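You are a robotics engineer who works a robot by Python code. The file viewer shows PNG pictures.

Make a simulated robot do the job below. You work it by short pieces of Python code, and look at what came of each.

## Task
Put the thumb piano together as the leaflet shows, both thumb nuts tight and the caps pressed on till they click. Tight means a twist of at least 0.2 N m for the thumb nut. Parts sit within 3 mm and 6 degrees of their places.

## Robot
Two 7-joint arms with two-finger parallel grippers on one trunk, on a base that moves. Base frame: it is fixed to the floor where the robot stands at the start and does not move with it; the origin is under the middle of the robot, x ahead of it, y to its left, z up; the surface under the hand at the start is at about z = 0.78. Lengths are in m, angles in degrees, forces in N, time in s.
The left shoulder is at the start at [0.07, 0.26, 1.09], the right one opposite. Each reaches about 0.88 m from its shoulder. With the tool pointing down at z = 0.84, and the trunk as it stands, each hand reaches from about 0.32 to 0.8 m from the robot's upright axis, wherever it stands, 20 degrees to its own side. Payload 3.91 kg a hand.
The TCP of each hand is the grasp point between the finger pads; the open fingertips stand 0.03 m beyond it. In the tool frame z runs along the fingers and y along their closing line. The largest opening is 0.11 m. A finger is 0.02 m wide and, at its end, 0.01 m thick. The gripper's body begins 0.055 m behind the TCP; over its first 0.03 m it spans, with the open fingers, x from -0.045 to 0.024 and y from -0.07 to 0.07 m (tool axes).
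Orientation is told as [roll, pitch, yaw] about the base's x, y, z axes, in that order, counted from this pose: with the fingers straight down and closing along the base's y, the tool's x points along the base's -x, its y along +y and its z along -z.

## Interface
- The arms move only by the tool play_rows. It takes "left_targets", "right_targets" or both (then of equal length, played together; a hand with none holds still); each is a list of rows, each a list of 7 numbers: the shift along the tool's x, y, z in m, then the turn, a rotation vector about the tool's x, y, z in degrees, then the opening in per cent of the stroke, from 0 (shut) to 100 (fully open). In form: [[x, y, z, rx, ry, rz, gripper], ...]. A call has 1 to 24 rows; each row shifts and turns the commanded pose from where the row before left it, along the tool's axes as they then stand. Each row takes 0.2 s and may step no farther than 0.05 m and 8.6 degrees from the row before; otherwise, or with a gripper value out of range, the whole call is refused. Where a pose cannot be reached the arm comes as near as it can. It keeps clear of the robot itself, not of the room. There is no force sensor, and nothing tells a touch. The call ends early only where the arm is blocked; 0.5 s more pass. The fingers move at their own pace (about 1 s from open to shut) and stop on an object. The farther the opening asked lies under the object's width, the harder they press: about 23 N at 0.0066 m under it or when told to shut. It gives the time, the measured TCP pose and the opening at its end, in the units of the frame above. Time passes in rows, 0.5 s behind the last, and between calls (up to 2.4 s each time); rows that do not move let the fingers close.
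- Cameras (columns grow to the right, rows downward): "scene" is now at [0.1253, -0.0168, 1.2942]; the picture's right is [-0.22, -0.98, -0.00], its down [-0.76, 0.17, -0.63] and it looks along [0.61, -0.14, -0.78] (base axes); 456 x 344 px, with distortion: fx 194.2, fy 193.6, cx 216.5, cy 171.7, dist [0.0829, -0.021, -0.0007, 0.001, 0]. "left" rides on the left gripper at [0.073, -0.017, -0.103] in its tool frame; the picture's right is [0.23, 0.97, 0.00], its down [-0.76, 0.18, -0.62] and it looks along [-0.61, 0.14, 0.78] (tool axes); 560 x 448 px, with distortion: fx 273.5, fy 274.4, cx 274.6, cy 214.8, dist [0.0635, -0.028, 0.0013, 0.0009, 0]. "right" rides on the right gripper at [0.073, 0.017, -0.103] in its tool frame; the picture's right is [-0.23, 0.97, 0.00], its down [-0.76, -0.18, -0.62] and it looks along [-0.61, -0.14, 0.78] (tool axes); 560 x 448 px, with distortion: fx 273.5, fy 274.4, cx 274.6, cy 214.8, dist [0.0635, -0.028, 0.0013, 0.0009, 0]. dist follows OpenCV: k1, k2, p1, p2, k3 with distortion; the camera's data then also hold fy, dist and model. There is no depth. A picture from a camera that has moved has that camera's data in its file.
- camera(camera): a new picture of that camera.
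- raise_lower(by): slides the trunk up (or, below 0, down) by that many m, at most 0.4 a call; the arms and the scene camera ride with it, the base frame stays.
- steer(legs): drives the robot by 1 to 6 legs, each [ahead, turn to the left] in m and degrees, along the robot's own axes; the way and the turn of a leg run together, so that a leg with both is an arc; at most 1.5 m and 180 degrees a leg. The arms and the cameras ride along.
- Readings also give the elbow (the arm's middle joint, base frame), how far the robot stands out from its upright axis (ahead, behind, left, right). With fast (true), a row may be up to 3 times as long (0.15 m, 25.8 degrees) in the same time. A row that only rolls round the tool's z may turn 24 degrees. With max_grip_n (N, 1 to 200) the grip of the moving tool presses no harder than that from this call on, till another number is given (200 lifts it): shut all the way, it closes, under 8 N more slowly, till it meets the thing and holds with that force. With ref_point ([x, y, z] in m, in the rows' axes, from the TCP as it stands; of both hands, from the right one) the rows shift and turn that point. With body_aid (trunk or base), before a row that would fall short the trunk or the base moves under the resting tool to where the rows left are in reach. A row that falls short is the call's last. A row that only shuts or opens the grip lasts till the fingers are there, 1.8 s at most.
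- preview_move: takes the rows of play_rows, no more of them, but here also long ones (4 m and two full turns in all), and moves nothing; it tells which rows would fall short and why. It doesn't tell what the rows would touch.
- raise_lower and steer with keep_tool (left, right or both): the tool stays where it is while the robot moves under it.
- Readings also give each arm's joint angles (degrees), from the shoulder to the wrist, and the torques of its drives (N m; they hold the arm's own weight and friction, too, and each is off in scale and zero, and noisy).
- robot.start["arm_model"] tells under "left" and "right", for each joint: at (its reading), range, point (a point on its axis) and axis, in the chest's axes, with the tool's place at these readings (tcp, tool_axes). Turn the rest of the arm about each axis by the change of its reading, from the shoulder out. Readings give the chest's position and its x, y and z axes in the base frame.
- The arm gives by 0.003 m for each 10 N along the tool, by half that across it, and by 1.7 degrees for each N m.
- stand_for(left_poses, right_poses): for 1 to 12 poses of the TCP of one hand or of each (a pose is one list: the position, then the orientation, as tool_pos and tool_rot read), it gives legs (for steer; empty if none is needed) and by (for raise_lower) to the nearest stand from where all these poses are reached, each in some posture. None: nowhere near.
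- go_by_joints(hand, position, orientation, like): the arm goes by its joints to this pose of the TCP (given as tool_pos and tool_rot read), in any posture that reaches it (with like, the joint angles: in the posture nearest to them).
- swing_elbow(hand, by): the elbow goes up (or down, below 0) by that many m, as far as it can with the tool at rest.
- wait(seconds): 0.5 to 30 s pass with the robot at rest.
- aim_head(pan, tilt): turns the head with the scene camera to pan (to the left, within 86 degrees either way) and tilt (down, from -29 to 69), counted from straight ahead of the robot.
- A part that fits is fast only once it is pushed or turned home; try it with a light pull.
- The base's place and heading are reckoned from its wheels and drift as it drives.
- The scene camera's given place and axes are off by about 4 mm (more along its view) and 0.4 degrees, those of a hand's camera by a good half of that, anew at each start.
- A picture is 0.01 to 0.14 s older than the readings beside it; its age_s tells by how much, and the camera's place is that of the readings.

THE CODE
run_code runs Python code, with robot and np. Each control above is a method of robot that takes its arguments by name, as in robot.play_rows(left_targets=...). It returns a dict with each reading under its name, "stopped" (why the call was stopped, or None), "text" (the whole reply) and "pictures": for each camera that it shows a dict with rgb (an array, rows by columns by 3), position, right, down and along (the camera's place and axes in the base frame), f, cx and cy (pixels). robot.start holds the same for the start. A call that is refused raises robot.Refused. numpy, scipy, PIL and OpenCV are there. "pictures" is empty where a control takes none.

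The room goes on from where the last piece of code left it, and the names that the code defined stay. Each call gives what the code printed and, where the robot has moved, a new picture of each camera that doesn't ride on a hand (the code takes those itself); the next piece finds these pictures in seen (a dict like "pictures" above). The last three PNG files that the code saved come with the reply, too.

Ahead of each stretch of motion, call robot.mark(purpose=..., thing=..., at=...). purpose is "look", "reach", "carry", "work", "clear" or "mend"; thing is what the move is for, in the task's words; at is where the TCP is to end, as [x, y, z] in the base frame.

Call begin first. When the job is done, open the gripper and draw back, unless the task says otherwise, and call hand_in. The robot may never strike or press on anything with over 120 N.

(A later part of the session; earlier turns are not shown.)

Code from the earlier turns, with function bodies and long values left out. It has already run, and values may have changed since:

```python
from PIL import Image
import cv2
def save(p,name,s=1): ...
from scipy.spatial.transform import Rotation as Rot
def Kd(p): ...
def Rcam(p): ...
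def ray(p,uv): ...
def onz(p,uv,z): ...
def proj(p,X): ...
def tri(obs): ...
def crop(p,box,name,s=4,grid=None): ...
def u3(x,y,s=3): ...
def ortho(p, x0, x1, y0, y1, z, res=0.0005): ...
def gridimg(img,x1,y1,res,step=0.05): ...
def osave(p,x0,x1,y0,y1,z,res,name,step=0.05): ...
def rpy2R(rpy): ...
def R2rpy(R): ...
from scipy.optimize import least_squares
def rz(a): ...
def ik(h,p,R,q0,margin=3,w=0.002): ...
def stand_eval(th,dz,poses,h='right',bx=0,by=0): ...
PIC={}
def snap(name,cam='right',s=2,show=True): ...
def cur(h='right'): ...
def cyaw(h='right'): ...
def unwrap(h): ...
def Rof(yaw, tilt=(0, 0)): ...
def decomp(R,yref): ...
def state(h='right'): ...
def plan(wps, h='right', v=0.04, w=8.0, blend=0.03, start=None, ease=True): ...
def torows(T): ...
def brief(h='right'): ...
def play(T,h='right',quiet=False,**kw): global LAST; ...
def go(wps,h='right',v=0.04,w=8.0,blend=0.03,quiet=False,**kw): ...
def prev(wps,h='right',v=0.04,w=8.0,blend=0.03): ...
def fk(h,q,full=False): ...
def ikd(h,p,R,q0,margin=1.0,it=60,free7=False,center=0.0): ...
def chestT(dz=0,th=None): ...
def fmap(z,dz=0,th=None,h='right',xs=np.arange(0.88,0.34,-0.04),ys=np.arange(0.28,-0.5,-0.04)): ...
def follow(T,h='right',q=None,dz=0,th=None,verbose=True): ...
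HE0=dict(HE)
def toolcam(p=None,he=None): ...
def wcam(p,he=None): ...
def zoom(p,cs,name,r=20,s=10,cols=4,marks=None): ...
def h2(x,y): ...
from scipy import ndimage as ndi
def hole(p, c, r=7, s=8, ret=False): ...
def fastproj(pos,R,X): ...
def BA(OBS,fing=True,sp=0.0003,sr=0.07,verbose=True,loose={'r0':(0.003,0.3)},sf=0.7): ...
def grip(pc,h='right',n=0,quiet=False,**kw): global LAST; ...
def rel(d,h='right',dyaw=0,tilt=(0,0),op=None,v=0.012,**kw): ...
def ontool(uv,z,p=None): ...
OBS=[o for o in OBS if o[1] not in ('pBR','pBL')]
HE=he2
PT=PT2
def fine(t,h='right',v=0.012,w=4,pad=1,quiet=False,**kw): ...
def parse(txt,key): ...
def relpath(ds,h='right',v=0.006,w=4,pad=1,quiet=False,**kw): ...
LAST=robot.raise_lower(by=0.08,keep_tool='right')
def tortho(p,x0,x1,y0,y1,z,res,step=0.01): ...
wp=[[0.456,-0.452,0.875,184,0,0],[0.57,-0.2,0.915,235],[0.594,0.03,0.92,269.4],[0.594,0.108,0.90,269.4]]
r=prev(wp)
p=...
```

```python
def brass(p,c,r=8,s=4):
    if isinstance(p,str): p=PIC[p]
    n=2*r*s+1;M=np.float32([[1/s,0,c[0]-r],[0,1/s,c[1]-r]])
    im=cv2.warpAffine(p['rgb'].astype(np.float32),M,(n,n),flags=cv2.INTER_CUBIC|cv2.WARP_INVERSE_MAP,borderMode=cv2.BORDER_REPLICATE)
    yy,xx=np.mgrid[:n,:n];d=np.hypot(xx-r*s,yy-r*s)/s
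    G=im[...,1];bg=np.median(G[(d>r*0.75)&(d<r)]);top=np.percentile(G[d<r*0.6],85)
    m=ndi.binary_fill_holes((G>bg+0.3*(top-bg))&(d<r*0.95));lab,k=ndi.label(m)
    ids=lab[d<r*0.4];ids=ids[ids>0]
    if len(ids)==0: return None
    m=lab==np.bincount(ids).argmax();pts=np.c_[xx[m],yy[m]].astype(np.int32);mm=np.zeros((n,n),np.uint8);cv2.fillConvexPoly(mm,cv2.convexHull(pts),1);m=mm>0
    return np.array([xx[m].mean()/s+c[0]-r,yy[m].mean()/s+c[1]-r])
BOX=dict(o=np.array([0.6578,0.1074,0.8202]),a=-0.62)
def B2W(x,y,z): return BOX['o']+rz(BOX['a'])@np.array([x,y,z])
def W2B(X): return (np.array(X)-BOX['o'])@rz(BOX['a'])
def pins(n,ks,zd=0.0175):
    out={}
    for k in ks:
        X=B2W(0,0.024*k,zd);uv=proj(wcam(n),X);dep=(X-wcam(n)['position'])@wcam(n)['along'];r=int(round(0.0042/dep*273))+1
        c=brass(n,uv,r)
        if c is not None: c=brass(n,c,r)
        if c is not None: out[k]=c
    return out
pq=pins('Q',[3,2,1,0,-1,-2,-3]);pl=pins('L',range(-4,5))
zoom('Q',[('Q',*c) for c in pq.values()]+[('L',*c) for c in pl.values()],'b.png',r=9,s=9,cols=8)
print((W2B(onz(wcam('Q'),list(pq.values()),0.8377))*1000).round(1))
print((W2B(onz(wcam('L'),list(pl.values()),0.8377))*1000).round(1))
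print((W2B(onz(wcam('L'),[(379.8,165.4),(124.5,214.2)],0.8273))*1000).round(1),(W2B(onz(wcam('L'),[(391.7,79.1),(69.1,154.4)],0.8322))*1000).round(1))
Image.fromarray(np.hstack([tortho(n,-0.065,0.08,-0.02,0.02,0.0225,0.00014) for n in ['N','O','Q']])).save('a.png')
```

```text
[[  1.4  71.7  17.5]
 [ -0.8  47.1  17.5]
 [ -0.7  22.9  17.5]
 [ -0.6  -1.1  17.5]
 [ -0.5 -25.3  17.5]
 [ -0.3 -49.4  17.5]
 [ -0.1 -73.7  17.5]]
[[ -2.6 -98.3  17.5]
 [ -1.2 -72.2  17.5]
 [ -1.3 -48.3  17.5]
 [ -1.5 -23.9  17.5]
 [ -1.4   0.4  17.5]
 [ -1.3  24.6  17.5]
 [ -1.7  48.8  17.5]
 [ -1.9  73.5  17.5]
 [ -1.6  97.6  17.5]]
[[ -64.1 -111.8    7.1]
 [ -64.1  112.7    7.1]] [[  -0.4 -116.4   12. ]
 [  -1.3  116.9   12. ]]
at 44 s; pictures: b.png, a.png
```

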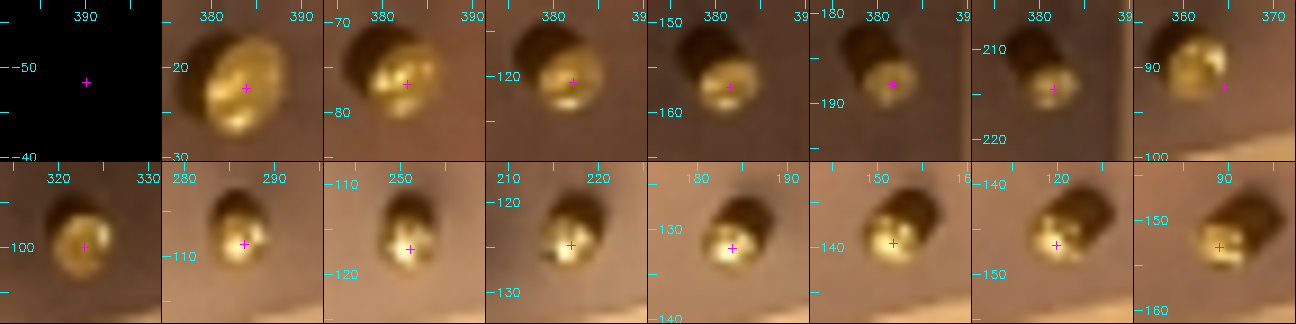

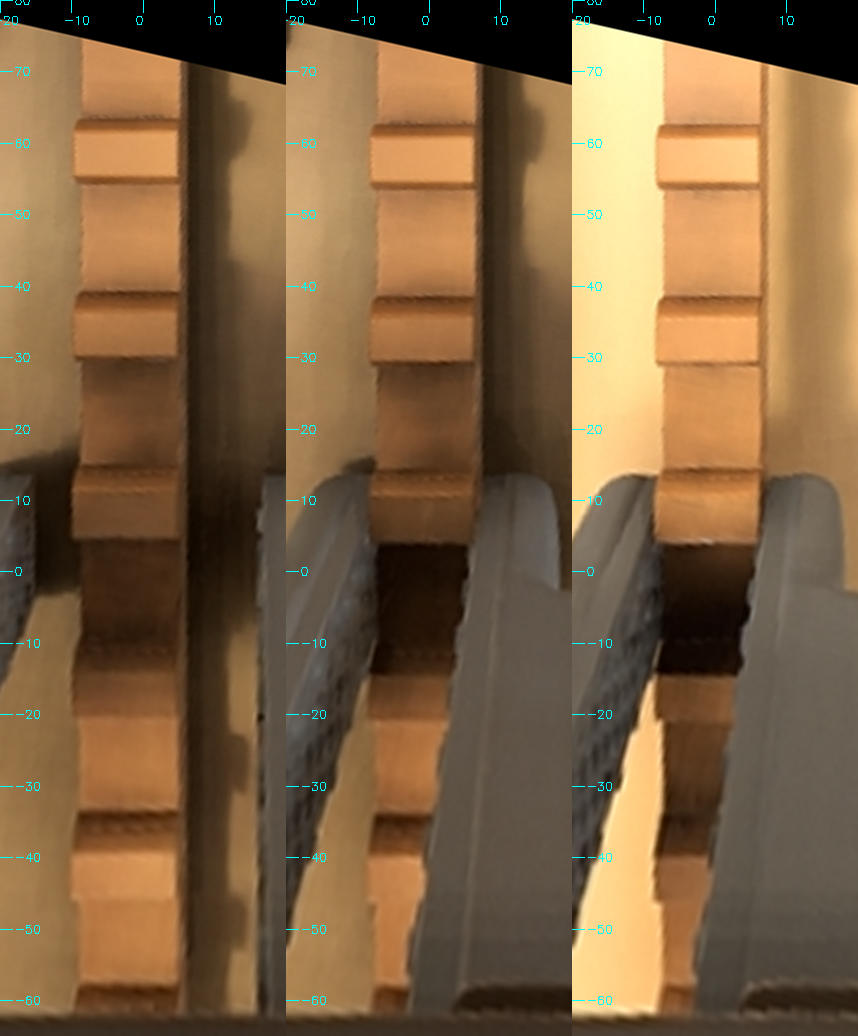

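```python
fine([0.59415,0.1091,0.8665,269.63,0,0],v=0.015)
p=snap('R')
pq=pins('R',[2,1,0,-1,-2,-3])
a=W2B(onz(wcam('R'),list(pq.values()),0.8377))*1000;print(a.round(1))
def restfit(n,pq,zd=0.0175):
    # shift (box frame, m) and yaw by which the true pose differs from the reading, taking the rest as reference
    ks=list(pq);P_=np.array([B2W(0,0.024*k,zd) for k in ks]);uv=np.array([pq[k] for k in ks]);w=wcam(n);R=Rcam(w);tp=PIC[n]['tp']
    def f(x):
        Rz_=rz(x[3]);return np.r_[((fastproj(tp+x[:3]/1000+Rz_@(w['position']-tp),Rz_@R,P_)-uv)/0.4).ravel(),x[:3]/1.5,x[3]/0.5]
    s=least_squares(f,np.zeros(4),loss='soft_l1');return s.x,(s.fun[:-4]*0.4).std()
print(restfit('R',pq),restfit('Q',pins('Q',[2,1,0,-1,-2,-3])))
zoom('R',list(pq.values()),'b.png',r=10,s=9,cols=8)
```

```text
t 45.2 pos [0.5963, 0.1104, 0.8664] rot [-0.3, 0.2, -90.2] w 0.0135 q [82.2, 53.2, -107.6, 101.9, -67.3, -9.1, -82.1] elb [0.6221, -0.1055, 1.227] chestz 1.2692 tq [16.15, 0.29, 9.61, 2.39, -0.09, 0.12, 0.11]  
   err [ 2.2  1.3 -0.1] [0.17 0.2  0.3 ]
[[  1.   48.4  17.5]
 [  1.1  24.3  17.5]
 [  1.    0.3  17.5]
 [  1.1 -23.8  17.5]
 [  1.1 -47.8  17.5]
 [  0.4 -75.7  17.5]]
(array([-0.8477, -0.6018, -0.4896,  0.0657]), np.float64(1.177385078385904)) (array([ 0.8508,  1.0559, -0.9034, -0.2586]), np.float64(0.10374282138507851))
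at 45 s; pictures: scene, R.png, b.png
```

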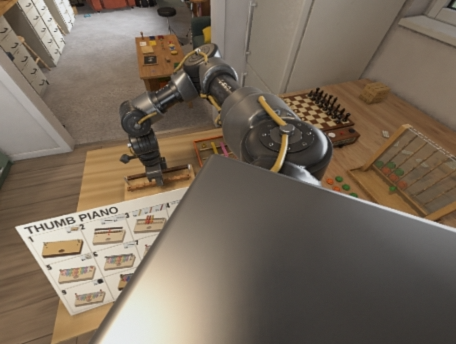

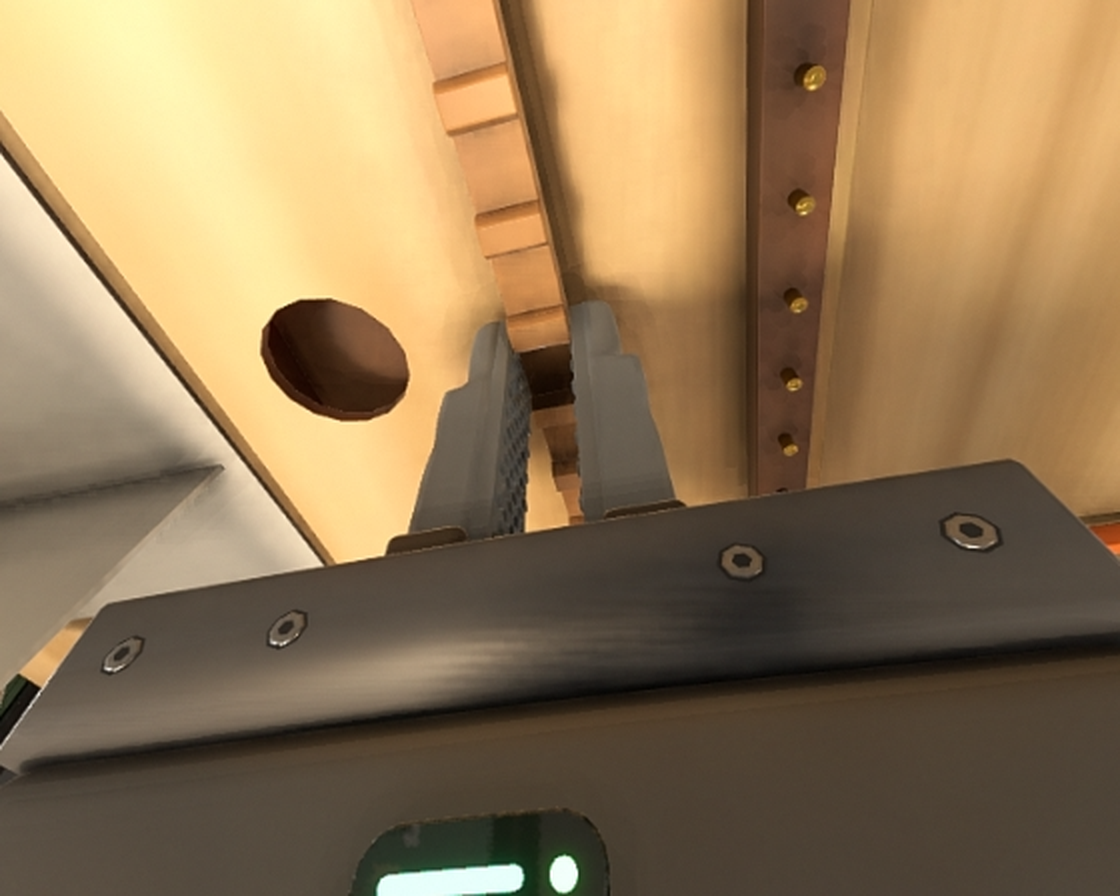

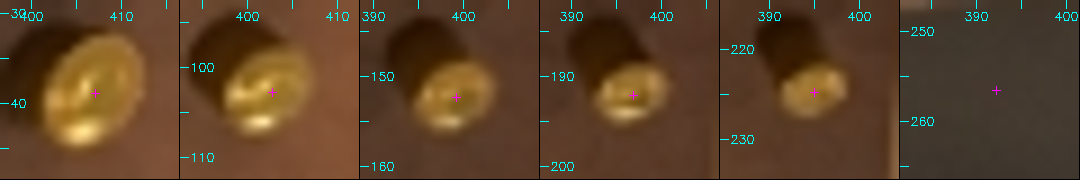

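```python
p=PIC['R'];Rt=rpy2R(p['tr'])
hs=np.array([W2B(p['tp']+Rt@np.array([-0.0017+s*0.112,-0.00025+s*0.0003,0.0342])) for s in (1,-1)])*1000
tg=np.array([[-61.95+0.39,0.4+112],[-61.95-0.39,0.4-112]])
e=tg-hs[:,:2];print(hs.round(1),e.round(1))
d=e.mean(0)/1000;dy=-np.degrees((e[0,0]-e[1,0])/224);print(d,dy)
relpath([[d[0],d[1],-0.0025,dy],[d[0],d[1],-0.0108,dy]],v=0.003)
p=snap('S')
pq=pins('S',[2,1,0,-1]);print(restfit('S',pq))
Image.fromarray(np.hstack([tortho(n,-0.065,0.08,-0.02,0.02,0.0222,0.00014) for n in ['R','S']])).save('a.png')
```

```text
[[ -62.5  112.7   12.4]
 [ -61.4 -111.2   11.6]] [[ 0.9 -0.3]
 [-0.9 -0.4]]
[-0.     -0.0004] -0.4660411787948357
t 46.5 pos [0.5957, 0.11, 0.8562] rot [-0.4, 0.2, -90.7] w 0.0135 q [80.9, 52.8, -107.7, 100.6, -66.1, -9.5, -82.5] elb [0.6229, -0.1013, 1.2192] chestz 1.2692 tq [15.04, 0.41, 10.23, 1.16, -0.25, 0.02, 0.18]  
   err [-0.6 -0.   0.6] [-0.03  0.    0.1 ]
(array([ 0.2367,  0.514 , -0.3779, -0.0162]), np.float64(0.09235512388678278))
at 47 s; pictures: scene, S.png, a.png
```

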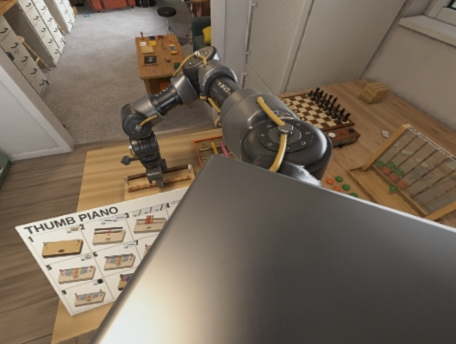

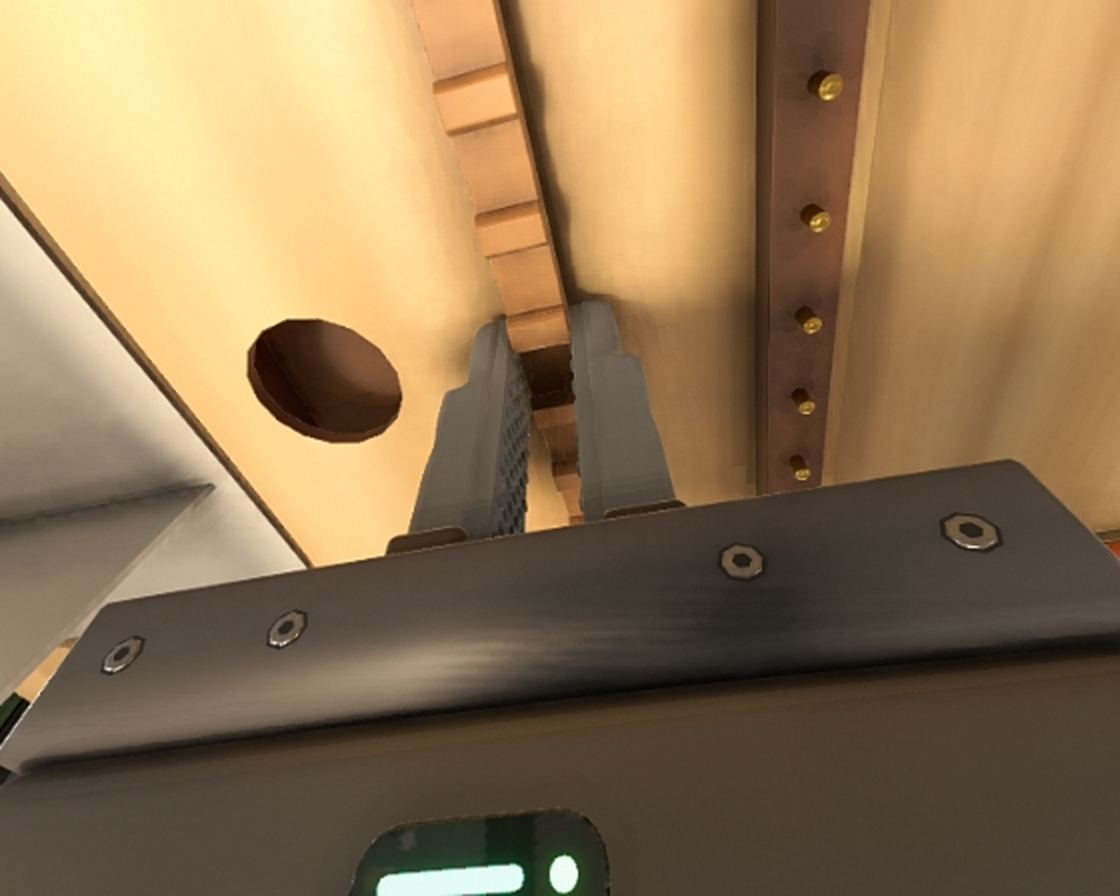

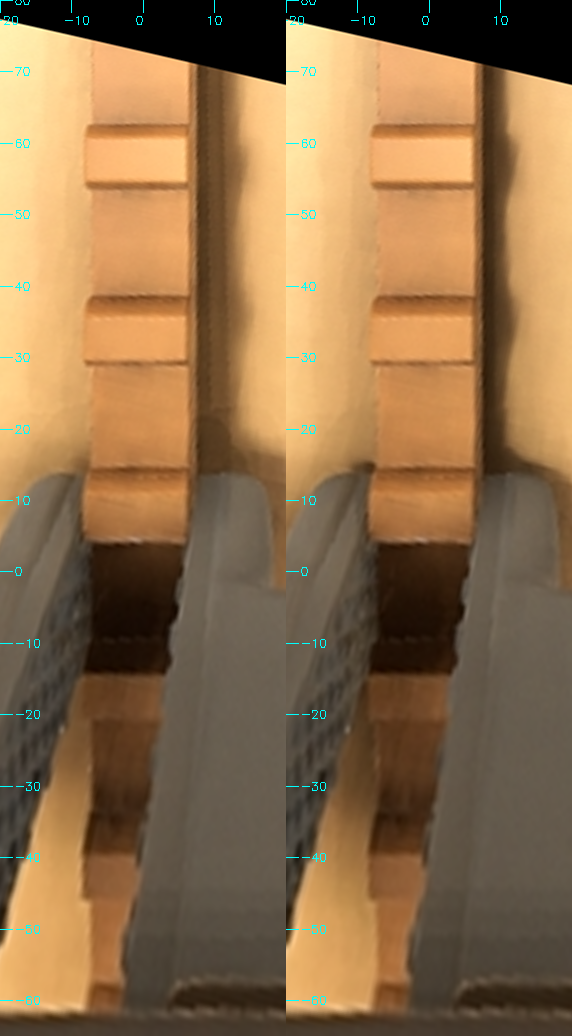

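```python
relpath([[0,0,-0.001]],pad=1,quiet=True)
robot.mark(purpose='clear',thing='bridge',at=[0.61,0.09,0.91])
grip(28)
go([[0.5957,0.11,0.885,269.3,0,0],[0.62,0.07,0.92,250]],v=0.03)
p=snap('T')
zoom('N',[('N',236,163),('N',304,148),('N',248,190),('M',228,166),('M',315,146),('M',239,194),('H',180,176),('H',371,133),('H',194,203),('H',372,168)],'a.png',r=10,s=14,cols=5)
```

```text
t 47.9 pos [0.5965, 0.11, 0.8541] rot [-0.4, 0.2, -90.7] w 0.0306 q [80.7, 52.6, -107.7, 100.3, -65.9, -9.6, -82.7] elb [0.6228, -0.1046, 1.2181] chestz 1.2692 tq [15.69, 0.06, 9.83, 1.6, -0.21, 0.19, 0.18]  
t 49.4 pos [0.619, 0.0704, 0.9204] rot [0.0, -0.2, -110.1] w 0.0306 q [87.3, 60.9, -103.9, 106.3, -74.9, -5.7, -64.8] elb [0.6227, -0.1511, 1.2546] chestz 1.2692 tq [13.64, -0.92, 10.96, 0.73, -0.08, 0.28, 0.1]
at 49 s; pictures: scene, T.png, a.png
```

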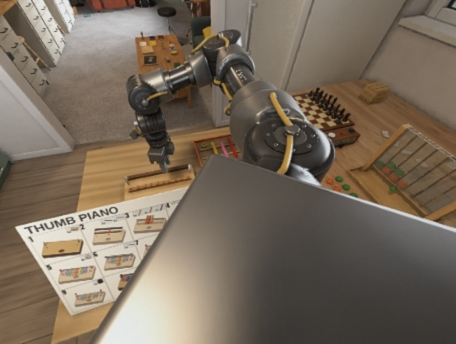

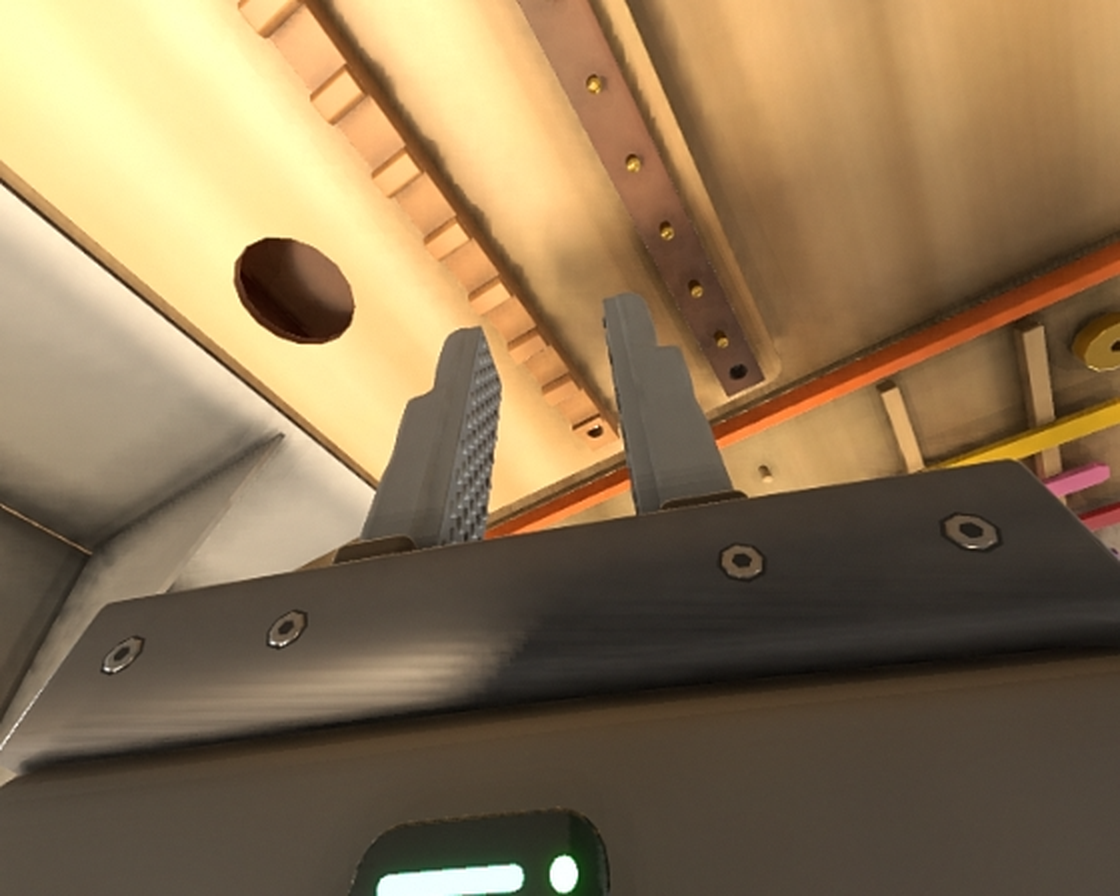

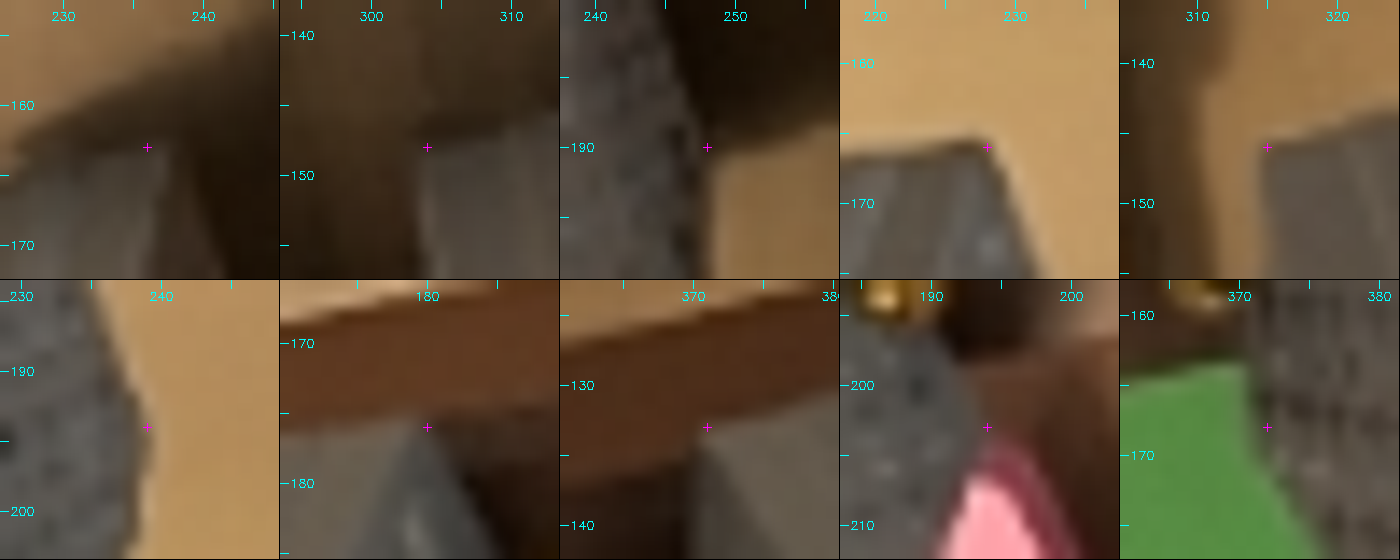

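```python
fd=[(0.033,(237.9,162.4),(303.2,147.9)),(0.044,(228.0,165.2),(314.2,145.8)),(0.0988,(179.6,174.9),(370.2,133.2)),(0.1102,(169.6,177.2),(382.3,131.0))]
def f(x): return np.concatenate([np.r_[fastproj(HE['t'],HE['R'],np.array([x[0],x[3]-w/2-x[1],x[2]]))-a,fastproj(HE['t'],HE['R'],np.array([x[0],x[3]+w/2+x[1],x[2]]))-b] for w,a,b in fd])
s=least_squares(f,[0.01,0,0.03,0],x_scale=0.001);print(s.x*1000,s.fun.round(1))
he2,PT2,DD2=BA(OBS,sp=0.0006,sr=0.08)
for k,v in PT2.items(): print(k,v)
osave(wcam('C'),0.52,0.82,-0.27,-0.09,0.796,0.0003,'a.png',0.02)
osave(wcam('D'),0.62,0.82,-0.40,-0.19,0.796,0.0002,'b.png',0.02)
```

```text
[ 9.0185  0.9412 31.9664 -0.4096] [-0.1  0.2  0.1  0.4 -0.1 -0.4 -0.1  0.1 -0.   0.1 -0.   0.1  0.2 -0.1  0.1 -0.4]
HE [-1.85 -0.61  3.93 -0.35  0.07  0.05] sd [0.41 0.4  0.43 0.11 0.12 0.09]
A [ 0.08 -0.58  0.21 -0.02  0.   -0.04] rms 0.15 []
B [-0.47 -0.26  0.32 -0.01  0.04 -0.02] rms 0.12 []
C [-0.01  0.17 -0.2  -0.   -0.03  0.01] rms 0.1 []
D [ 0.49 -0.09  0.1  -0.   -0.01 -0.01] rms 0.03 []
E [-0.43  0.53 -0.17  0.02  0.01 -0.03] rms 0.07 []
I [-0.1   0.47  0.34  0.03  0.    0.03] rms 0.08 []
L [ 0.58 -0.46 -0.73 -0.05 -0.02 -0.02] rms 0.12 []
M [ 0.07 -0.04  0.08  0.   -0.   -0.01] rms 0.03 []
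r0 [-2.75 -2.69  1.1  -0.12  0.07 -0.08] rms 0.16 []
r1b [-0.07  0.35 -0.06  0.05 -0.    0.07] rms 0.12 []
fing [array([-0.1, -0.6]), array([-0.4,  0.4]), array([ 0.3, -0.2]), array([0.7, 0.8])]
blueH [ 0.6579 -0.2576  0.7988]
brH [ 0.5639 -0.4484  0.7985]
greenH [ 0.6931 -0.336   0.7967]
nut2 [ 0.803 -0.117  0.795]
pBL [0.6589 0.2234 0.8277]
pBR [ 0.6565 -0.0081  0.8279]
pFL [0.5958 0.2194 0.8267]
purpH [ 0.6976 -0.2901  0.7966]
railF1 [ 0.7772 -0.0898  0.7919]
railF2 [ 0.7696 -0.0897  0.7919]
railN1 [ 0.717  -0.0898  0.7921]
railN2 [ 0.7098 -0.0897  0.792 ]
restL [ 0.8278 -0.1638  0.7957]
restR [ 0.829  -0.3957  0.797 ]
sp1 [ 0.5467 -0.2929  0.801 ]
sp2 [ 0.8024 -0.3909  0.8008]
stL [0.6284 0.23   0.8723]
stR [ 0.6266 -0.0135  0.8732]
stick1 [ 0.5967 -0.0949  0.7919]
stick2 [ 0.5895 -0.0951  0.7923]
tealH [ 0.6484 -0.2134  0.7884]
trayFL [ 0.8426 -0.0696  0.7964]
wash1 [ 0.5937 -0.1698  0.7966]
whiteH [ 0.5419 -0.3666  0.7895]
at 49 s; pictures: a.png, b.png
```

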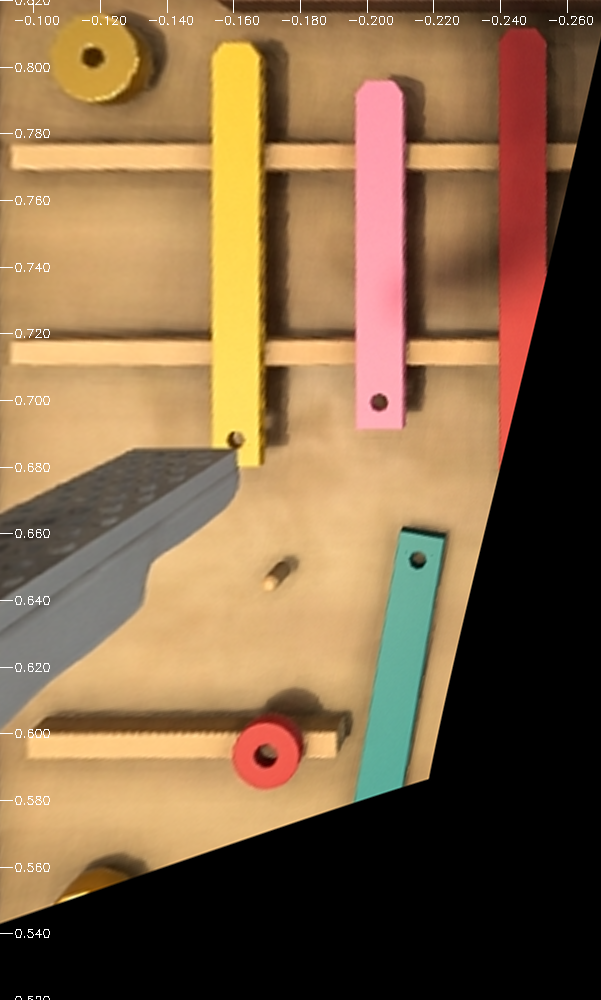

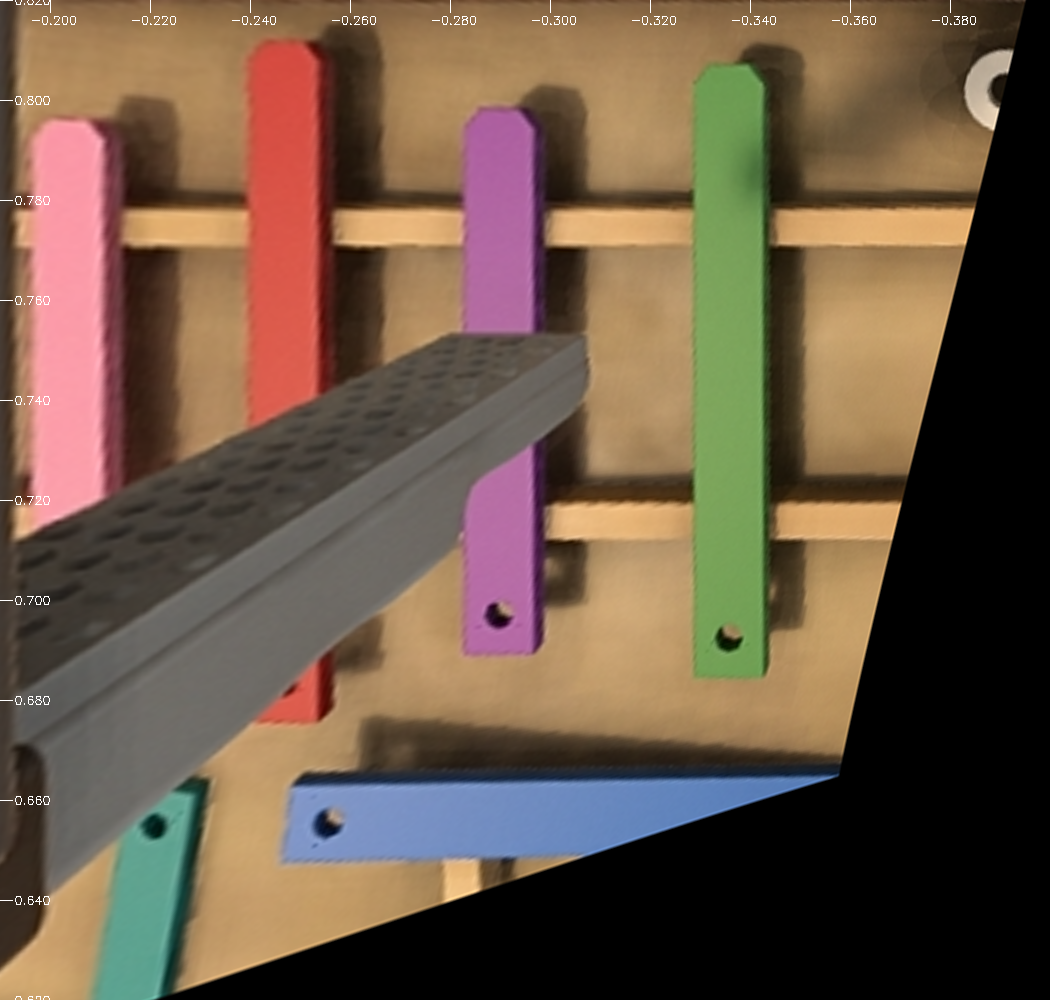

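```python
FT=0.032
def sources(p):
    tp=p.get('tp_raw',p['tp']);Rt=rpy2R(p.get('tr_raw',p['tr']))
    Rc=Rcam(p)@HE0['R'].T;pc=p['position']-Rc@HE0['t']
    C=p['cax'].T;P_,Rf=fk('right',p['q']);pf=C@P_+p['chest'];Rf=C@Rf
    return (tp,Rt),(pc,Rc),(pf,Rf)
for n in ['A','B','C','D','E','F','G','H','I','J','K','L','M','N','O','Q','R','S','T']:
    a,b,c=sources(PIC[n])
    rv=lambda X:Rot.from_matrix(X@a[1].T).as_rotvec(degrees=True).round(2)
    ex=''
    if n in 'QRST': ex=restfit(n,pins(n,[2,1,0,-1] if n!='T' else [0,-1,-2,-3]))[0].round(1)
    print(n,((b[0]-a[0])*1000).round(1),((c[0]-a[0])*1000).round(1),rv(b[1]),rv(c[1]),ex)
```

```text
A [ 0.3 -0.8 -0.3] [ 0.4 -0.  -1.6] [-0.04  0.06 -0.01] [-0.02 -0.02 -0.05] 
B [-0.3 -0.7 -0.2] [ 0.3  0.6 -0.1] [-0.04  0.01 -0.07] [ 0.03 -0.12 -0.01] 
C [ 0.2 -0.5  0.7] [1.6 0.4 0.9] [-0.08 -0.04 -0.01] [-0.04 -0.13  0.06] 
D [-0.4  0.6  0.9] [ 0.1 -0.1  0.4] [-0.07 -0.01 -0.09] [-0.02 -0.05 -0.02] 
E [-0.9  0.3 -0.4] [-0.9  0.3 -0.2] [-0.1   0.06  0.05] [-0.01  0.03  0.06] 
F [-0.6 -0.9 -0.2] [-0.7  0.3  1.1] [-0.23 -0.01 -0.04] [-0.14  0.06  0.08] 
G [ 0.7 -1.6 -0.7] [-0.6  0.5  1.2] [-0.08  0.09 -0.03] [-0.06  0.14 -0.08] 
H [ 0.5 -2.6 -0.2] [ 0.2 -1.2  1.1] [-0.04 -0.04 -0.07] [ 0.08 -0.17 -0.1 ] 
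I [-0.5  0.6  0.9] [ 0.6 -0.   1.9] [-0.11  0.07 -0.04] [ 0.06 -0.01 -0.05] 
J [ 0.4 -1.8 -0.1] [ 0.1 -1.1  1. ] [ 0.09 -0.04 -0.07] [ 0.09 -0.03 -0.09] 
K [ 0.8  0.8 -0.7] [0.5 0.5 0.2] [ 0.1   0.05 -0.04] [ 0.1  -0.06 -0.02] 
L [ 0.6 -0.4 -1.8] [ 0.5  0.5 -0.4] [ 0.04 -0.03  0.04] [ 0.08 -0.06  0.07] 
M [-0.1 -1.7  0.9] [ 0.4 -0.1 -0.3] [-0.12 -0.18  0.14] [-0.09 -0.15  0.08] 
N [-1.   0.7  0.8] [-1.   0.9  0.7] [ 0.02 -0.09  0.  ] [ 0.09 -0.12  0.06] 
O [ 0.3 -0.7 -0.7] [ 0.1 -0.5 -0.5] [-0.04 -0.14  0.02] [-0.01 -0.2   0.07] 
Q [ 1.1 -0.7  0.8] [0.9 0.1 0.5] [0.24 0.07 0.04] [0.23 0.09 0.02] [ 0.9  1.  -0.8 -0.1]
R [ 1.1 -2.7  0.8] [-1.2 -1.6  0.4] [-0.12 -0.04  0.07] [-0.05 -0.02  0.1 ] [-0.9 -0.4 -0.3 -0. ]
S [ 1.7 -0.2  0.8] [ 0.  -1.1  0.3] [-0.08  0.01  0.24] [-0.02 -0.01  0.02] [ 0.2  0.5 -0.4 -0. ]
T [ 0.7 -0.6 -0.2] [-0.2  0.1  0.4] [-0.06 -0.07 -0.03] [ 0.01 -0.02 -0.03] [ 0.2  1.3  0.1 -0.3]
at 49 s; pictures: none, as the robot has not moved
```

```python
FUSED={}
_snap=snap
def snap(name,cam='right',s=2,show=True):
    p=_snap(name,cam,s,show)
    if cam=='right':
        p['tp_raw']=p['tp'];p['tr_raw']=p['tr'];a,b,c=sources(p)
        p['tp']=0.4*a[0]+0.25*b[0]+0.35*c[0]
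        R=Rot.from_matrix(np.array([a[1],b[1],c[1]])).mean().as_matrix();p['tr']=R2rpy(R)
        FUSED['id']=id(LAST);FUSED['t']=LAST['time'];FUSED['pose']=(p['tp'].copy(),R)
    return p
def cur(h='right'):
    if h=='right' and FUSED.get('t')==LAST['time']: return FUSED['pose'][0].copy(),FUSED['pose'][1].copy()
    return np.array(LAST[h+'_tool_pos']),rpy2R(LAST[h+'_tool_rot'])
def sample(cam,X):
    sh=X.shape[:-1];uv=proj(cam,X.reshape(-1,3)).reshape(-1,2)
    im=cam['rgb'].astype(np.float32)
    return np.stack([ndi.map_coordinates(im[...,k],[uv[:,1],uv[:,0]],order=1,mode='nearest') for k in range(3)],-1).reshape(*sh,3)
def circfit(cam,c,r0,U=(1,0,0),V=(0,1,0),out=0.0013,it=2):
    # rim of a hole of radius about r0 in the plane through c spanned by U,V
    c=np.array(c,float);U=np.array(U,float);V=np.array(V,float)
    for _ in range(it):
        an=np.radians(np.arange(0,360,10));rs=np.arange(r0+out,max(r0-0.0022,0.0002),-0.00005)
        d=np.cos(an)[:,None]*U+np.sin(an)[:,None]*V
        S=sample(cam,c+d[:,None,:]*rs[None,:,None]);col=np.median(S[:,:6].reshape(-1,3),0)
        D=np.linalg.norm(S-col,axis=2);P_=[]
        for i in range(len(an)):
            j=np.argmax(D[i]>30)
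            if D[i,j]<=30 or j==0: continue
            m=D[i,j:j+14].max();j=np.argmax(D[i]>m/2);P_.append([rs[j]*np.cos(an[i]),rs[j]*np.sin(an[i])])
        P_=np.array(P_)*1000
        s=least_squares(lambda x:np.hypot(P_[:,0]-x[0],P_[:,1]-x[1])-x[2],[0,0,r0*1000],loss='cauchy',f_scale=0.15)
        c=c+(s.x[0]*U+s.x[1]*V)/1000
    return c,s.x[2],np.median(np.abs(s.fun)),len(P_)
def edges(cam,c,u,ss,hw=0.007,n=(0,0,1.),span=0.004):
    # side edges of a strip along u through c; returns offsets (left = n x u positive)
    c=np.array(c,float);u=np.array(u,float);v=np.cross(n,u);out=[]
    for s_ in ss:
        row=[s_]
        for sg in (1,-1):
            ts=np.arange(max(hw-span,0.0005),hw+span,0.00005)
            S=np.mean([sample(cam,c+(s_+o)*u+sg*ts[:,None]*v) for o in (-0.0007,0,0.0007)],0);col=S[:8].mean(0)
            D=np.linalg.norm(S-col,axis=1);j=np.argmax(D>25)
            if D[j]<=25: row.append(np.nan);continue
            m=D[j:j+16].max();j=np.argmax(D>m/2);row.append(sg*ts[j])
        out.append(row)
    return np.array(out)
def dirv(a): return np.array([np.cos(np.radians(a)),np.sin(np.radians(a)),0.])
def tinefit(n,hc,a,ss):
    # hc: hole guess (world), a: heading from hole to tip
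    w=wcam(n);c=onz(w,hole(n,proj(w,hc),11),hc[2]);c,r,e,k=circfit(w,c,0.0027)
    E=edges(w,c,dirv(a),ss);mid=(E[:,1]+E[:,2])/2;wd=E[:,1]-E[:,2];ok=np.abs(wd-0.014)<0.0012
    s=least_squares(lambda x:(np.r_[mid[ok]-x[0]-x[1]*E[ok,0],x[0]*2])*1000,[0,0],loss='cauchy',f_scale=0.15)
    a2=a+np.degrees(s.x[1]);print('hole',c,'r %.2f e %.2f n %d'%(r,e,k),'dir %.2f off %.2f width %.2f n %d'%(a2,s.x[0]*1000,np.median(wd[ok])*1000,ok.sum()))
    return c,a2
TINE=dict(red=([0.6838,-0.2465,0.796],0,0),orange=([0.6862,-0.4215,0.796],0,1),yellow=([0.6883,-0.1605,0.796],0,-1),green=([0.6928,-0.3358,0.796],0,2),purple=([0.6975,-0.290,0.796],0,-3),pink=([0.6995,-0.2035,0.796],0,4),white=([0.5419,-0.3666,0.788],-5,-4),teal=([0.6484,-0.2134,0.788],172,-2),blue=([0.658,-0.2576,0.7988],-95,3))
def approach(name,g,via=[],dz=0.026,op=26):
    hc,a,k=TINE[name];t=np.array(hc)+g*dirv(a);zg=hc[2]-0.0033+FT
    robot.mark(purpose='reach',thing=name+' tine',at=[t[0],t[1],zg])
    wp=via+[[t[0],t[1],zg+dz+0.02,a,0,0,op],[t[0],t[1],zg+dz]]
    r=prev(wp,blend=0.05)
    if 'every row' in r['text']:
        go(wp,blend=0.05);snap(name+'1')
        return tinefit(name+'1',np.array(hc),a,np.arange(0.006,0.1,0.004))
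res=approach('red',0.043,[[0.68,-0.06,0.915,140]])
```

```text
21 every row is in reach
t 57.0 pos [0.7284, -0.2488, 0.8519] rot [0.0, -0.1, 0.0] w 0.0296 q [61.8, 90.3, -97.4, 80.3, -54.6, 5.7, 132.1] elb [0.5543, -0.337, 1.2471] chestz 1.2652 tq [6.13, 8.88, 8.47, -1.05, -0.05, 0.32, 0.13]  
hole [ 0.6859 -0.2474  0.796 ] r 2.71 e 0.04 n 36 dir 0.18 off -0.13 width 13.73 n 24
at 57 s; pictures: scene, red1.png
```

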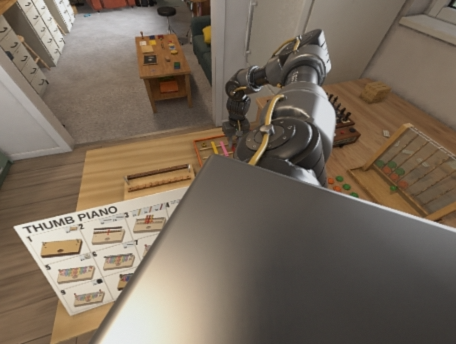

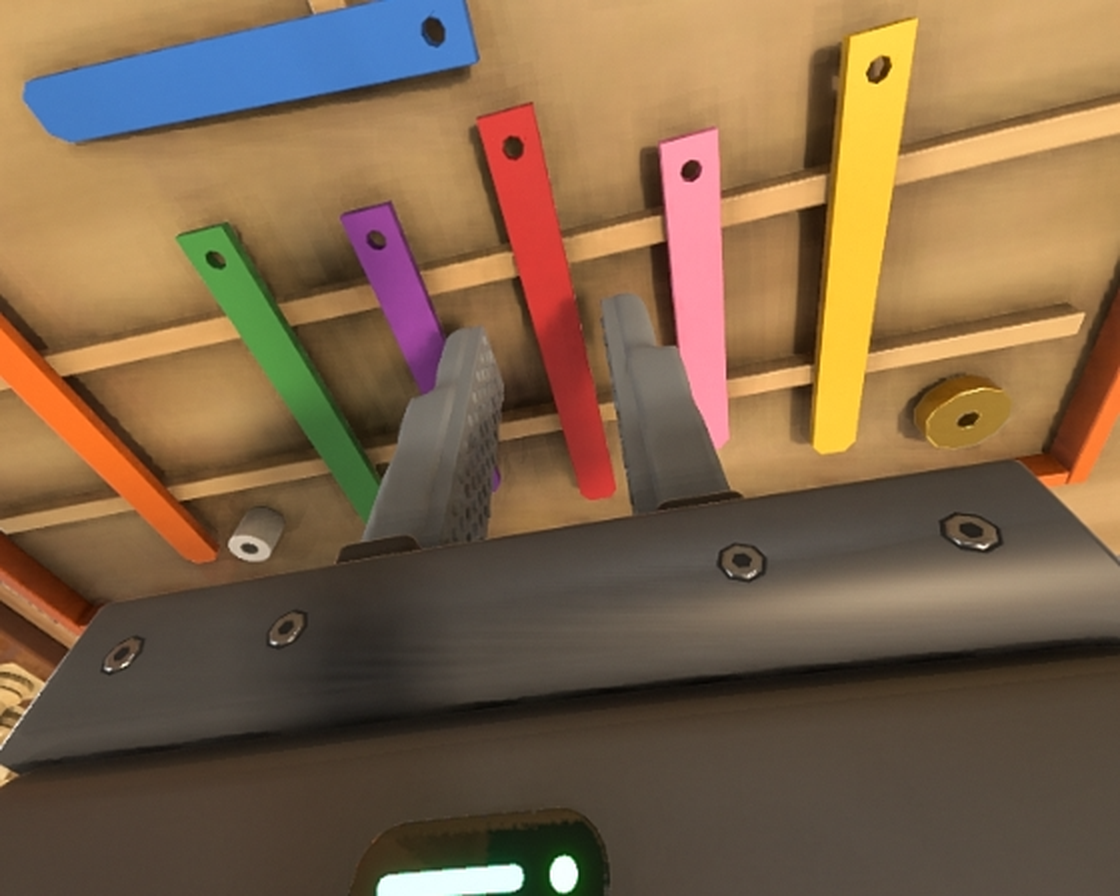

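```python
def findhole(n,X,r0=0.0027,U=(1,0,0),V=(0,1,0),out=0.0013):
    w=wcam(n);uv=proj(w,X);dep=(np.array(X)-w['position'])@w['along'];rp=int(np.ceil((r0+0.0022)/dep*273*1.1))
    c0=hole(n,uv,rp)
    if c0 is None: return None
    c,r,e,k=circfit(w,onz(w,c0,X[2]),r0,U,V,out)
    return proj(w,c),r,e,k
for f,X in dict(greenH=PT['greenH'],purpH=PT['purpH'],pinkH=TINE['pink'][0],yelH=TINE['yellow'][0],redH=[0.6859,-0.2474,0.796],blueH=PT['blueH']).items():
    o=findhole('red1',np.array(X));print(f,o);OBS.append(('red1',f,o[0]))
OBS.append(('red1','nut2',hole('red1',h2(967,419),8)));OBS.append(('red1','sp2',hole('red1',h2(249,548),6)))
he2,PT2,DD2=BA(OBS,sp=0.0005,sr=0.07)
for k in ['greenH','purpH','pinkH','yelH','redH','blueH','nut2','sp2','railN1']: print(k,PT2[k])
```

```text
greenH (array([107.4607, 129.6828]), np.float64(2.596333494228947), np.float64(0.04409367121459673), 36)
purpH (array([187.6101, 119.7538]), np.float64(2.728585848538487), np.float64(0.04990211945136225), 36)
pinkH (array([345.1322,  85.082 ]), np.float64(2.615019479755097), np.float64(0.04139702549530888), 36)
yelH (array([438.9815,  34.315 ]), np.float64(2.617731268153849), np.float64(0.04036433219686475), 36)
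redH (array([256.1273,  73.5779]), np.float64(2.7145718916875734), np.float64(0.039014354836982124), 36)
blueH (array([216.2266,  15.5624]), np.float64(2.59369328486993), np.float64(0.05183625516810397), 36)
HE [-1.64 -0.39  3.72 -0.24  0.07  0.03] sd [0.39 0.34 0.42 0.08 0.11 0.08]
A [ 0.13 -0.49  0.37 -0.01 -0.   -0.05] rms 0.18 []
B [-0.23 -0.36  0.36 -0.02  0.02 -0.02] rms 0.13 []
C [ 0.28  0.15 -0.03  0.01 -0.04  0.01] rms 0.1 []
D [ 0.72  0.07  0.04  0.   -0.02 -0.02] rms 0.05 []
E [-0.35  0.37 -0.02  0.01  0.01 -0.03] rms 0.09 []
I [-0.08  0.22  0.3   0.02 -0.    0.03] rms 0.11 []
L [ 0.49 -0.59 -0.91 -0.06 -0.02 -0.02] rms 0.16 []
M [ 0.05 -0.03  0.06  0.   -0.   -0.01] rms 0.03 []
r0 [-2.13 -2.93  0.61  0.01  0.03 -0.11] rms 0.16 []
r1b [-0.06  0.48 -0.05  0.07  0.    0.06] rms 0.13 []
red1 [-1.07  0.17 -0.33 -0.02  0.03  0.03] rms 0.07 []
fing [array([-0.1, -0.2]), array([-0.4,  0.7]), array([ 0.6, -0.2]), array([1. , 0.7])]
greenH [ 0.6935 -0.336   0.7967]
purpH [ 0.6981 -0.2902  0.7967]
pinkH [ 0.7    -0.2041  0.7973]
yelH [ 0.6887 -0.1612  0.7971]
redH [ 0.6844 -0.247   0.7968]
blueH [ 0.6584 -0.2578  0.7988]
nut2 [ 0.8034 -0.1173  0.7959]
sp2 [ 0.8027 -0.3911  0.8009]
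railN1 [ 0.7175 -0.0901  0.7925]
at 57 s; pictures: none, as the robot has not moved
```

```python
HE=he2;PT=PT2
def inhand(n,g,z=None):
    # hole and heading of the held tine in the tool frame
    z=FT-0.0033 if z is None else z
    t=toolcam(PIC[n]);c=ontool(hole(n,proj(t,[g,0,z]),13),z);c,r,e,k=circfit(t,c,0.0027)
    E=edges(t,c,[-1,0,0],np.arange(-0.004,g-0.018,0.002),n=(0,0,-1.));E=E[np.abs(E[:,0])>0.0035];mid=(E[:,1]+E[:,2])/2;wd=E[:,1]-E[:,2];ok=np.abs(wd-0.014)<0.0012
    print('in hand: hole',(c*1000).round(2),'r %.2f e %.2f'%(r,e),'mid',np.round(np.median(mid[ok])*1000,2),'slope',np.degrees(np.polyfit(E[ok,0],mid[ok],1)[0]).round(2),'width %.2f'%(np.median(wd[ok])*1000))
    return c
def pick(name,c,a,g,ztop,tilt=(0,0)):
    t=c+g*dirv(a);zg=ztop-0.0033+FT
    T=plan([[t[0],t[1],zg+0.008,a,tilt[0],tilt[1],22],[t[0],t[1],zg]],v=0.012,blend=0.003);T=np.vstack([T,T[-1:]]);play(T,quiet=True)
    p=snap(name+'2',show=False);print('at grasp',p['tp'],p['tr'].round(2),'err',((p['tp']-T[-1,:3])*1000).round(1),'tq',LAST['right_joint torques'])
    return p
c,a=tinefit('red1',np.array([0.6859,-0.2474,0.7971]),0,np.arange(0.006,0.1,0.004))
p=pick('red',c,a,0.043,0.7971)
def depth_by_holes(n,L):
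    # shift of true pose against the reading from known holes
    uv=np.array([findhole(n,X)[0] for X in L]);w=wcam(n);R=Rcam(w);tp=PIC[n]['tp'];L=np.array(L)
    def f(x):
        Rz_=rz(x[3]);return np.r_[((fastproj(tp+x[:3]/1000+Rz_@(w['position']-tp),Rz_@R,L)-uv)/0.3).ravel(),x[:3]/1.0,x[3]/0.3]
    s=least_squares(f,np.zeros(4),loss='soft_l1');return s.x.round(2),(s.fun[:-4]*0.3).std().round(2)
print(depth_by_holes('red2',[PT[k] for k in ['greenH','purpH','pinkH','redH','yelH']]))
save(p,'a.png',2)
```

```text
hole [ 0.6856 -0.2472  0.7971] r 2.70 e 0.04 n 36 dir 0.21 off -0.14 width 13.65 n 24
at grasp [ 0.7269 -0.2471  0.8262] [-0.13 -0.    0.27] err [-1.7 -0.   0.4] tq [6.13, 10.21, 8.2, -1.09, -0.18, 0.14, 0.2]
(array([-0.44,  0.6 ,  0.24,  0.03]), np.float64(0.08))
at 58 s; pictures: scene, a.png
```

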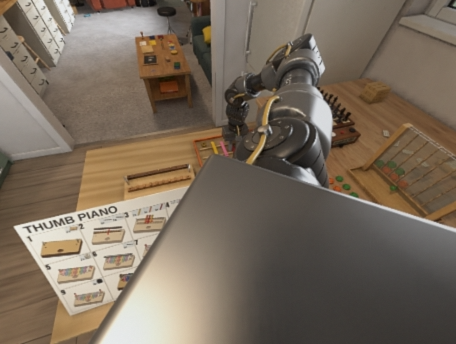

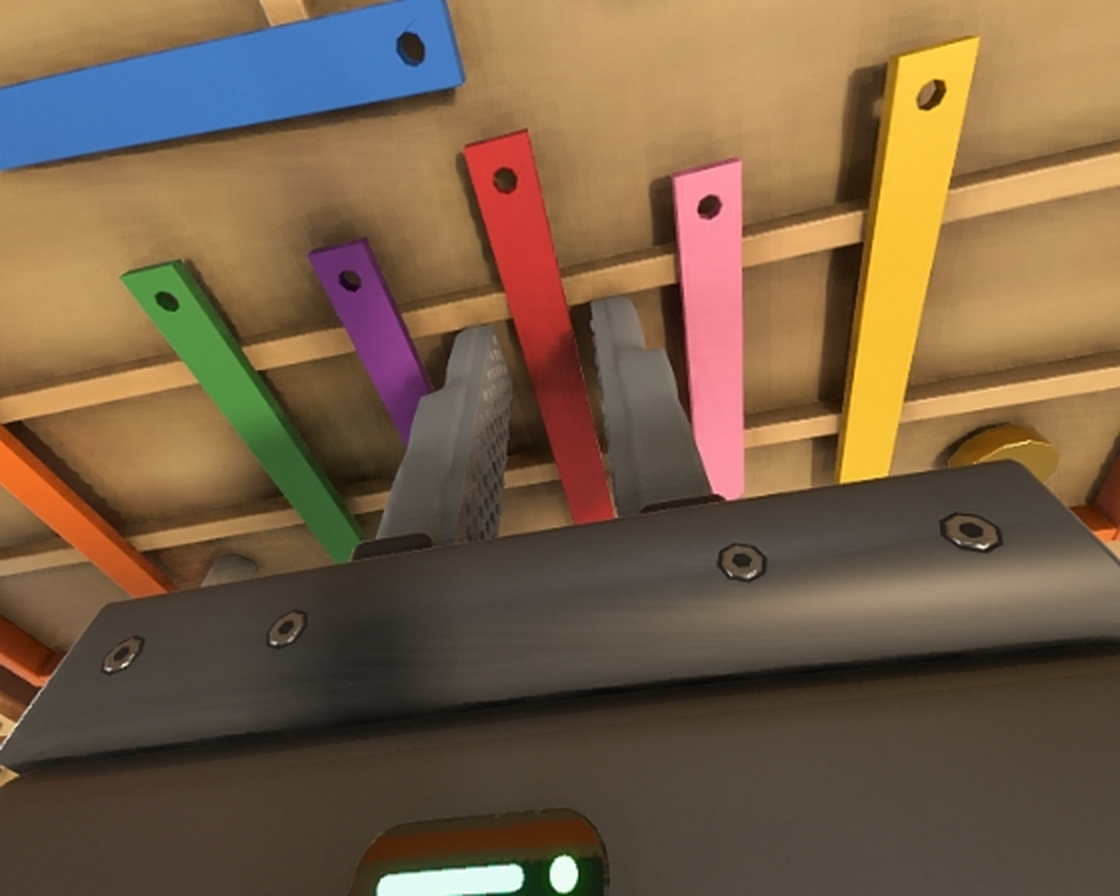

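```python
relpath([[0,-0.0003,-0.0007,0,0,0,17]],pad=0,quiet=True)
grip(0)
snap('red3',show=False);hin=inhand('red3',0.042)
def slot_tcp(k,hin,zb,yawb=0):
    yaw=180+BOX['a']+yawb;R=Rof(yaw)
    X=B2W(0,0.024*k,zb)-R@(hin+np.array([0,0,0.004]))
    return [X[0],X[1],X[2],yaw,0,0]
def carry(name,k,hin,via,zb=0.027):
    s=state();t=slot_tcp(k,hin,zb);robot.mark(purpose='carry',thing=name+' tine',at=slot_tcp(k,hin,0.015)[:3])
    wp=[[s[0],s[1],s[2]+0.045,s[3]]]+via+[[t[0],t[1],0.92,t[3],0,0],t]
    r=prev(wp,blend=0.04)
    if 'every row' in r['text']:
        go(wp,blend=0.04);snap(name+'4')
carry('red',0,hin,[[0.69,-0.1,0.92,75]])
```

```text
t 59.7 pos [0.7277, -0.2463, 0.8257] rot [-0.1, 0.0, 0.3] w 0.0129 q [58.6, 87.7, -99.4, 77.9, -49.7, 6.7, 132.7] elb [0.5562, -0.3245, 1.2375] chestz 1.2646 tq [5.68, 10.16, 7.17, -0.52, -0.17, 0.19, 0.15]  
in hand: hole [42.78 -0.22 28.7 ] r 2.70 e 0.04 mid -0.09 slope -0.07 width 13.78
20 every row is in reach
t 65.8 pos [0.6153, 0.1056, 0.8799] rot [-0.1, -0.1, 179.2] w 0.0129 q [84.9, 54.3, -107.3, 100.2, -69.2, -6.6, 6.2] elb [0.6241, -0.1115, 1.2321] chestz 1.2641 tq [16.08, -0.4, 10.24, 1.36, -0.16, 0.08, 0.16]
at 66 s; pictures: scene, red4.png
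```

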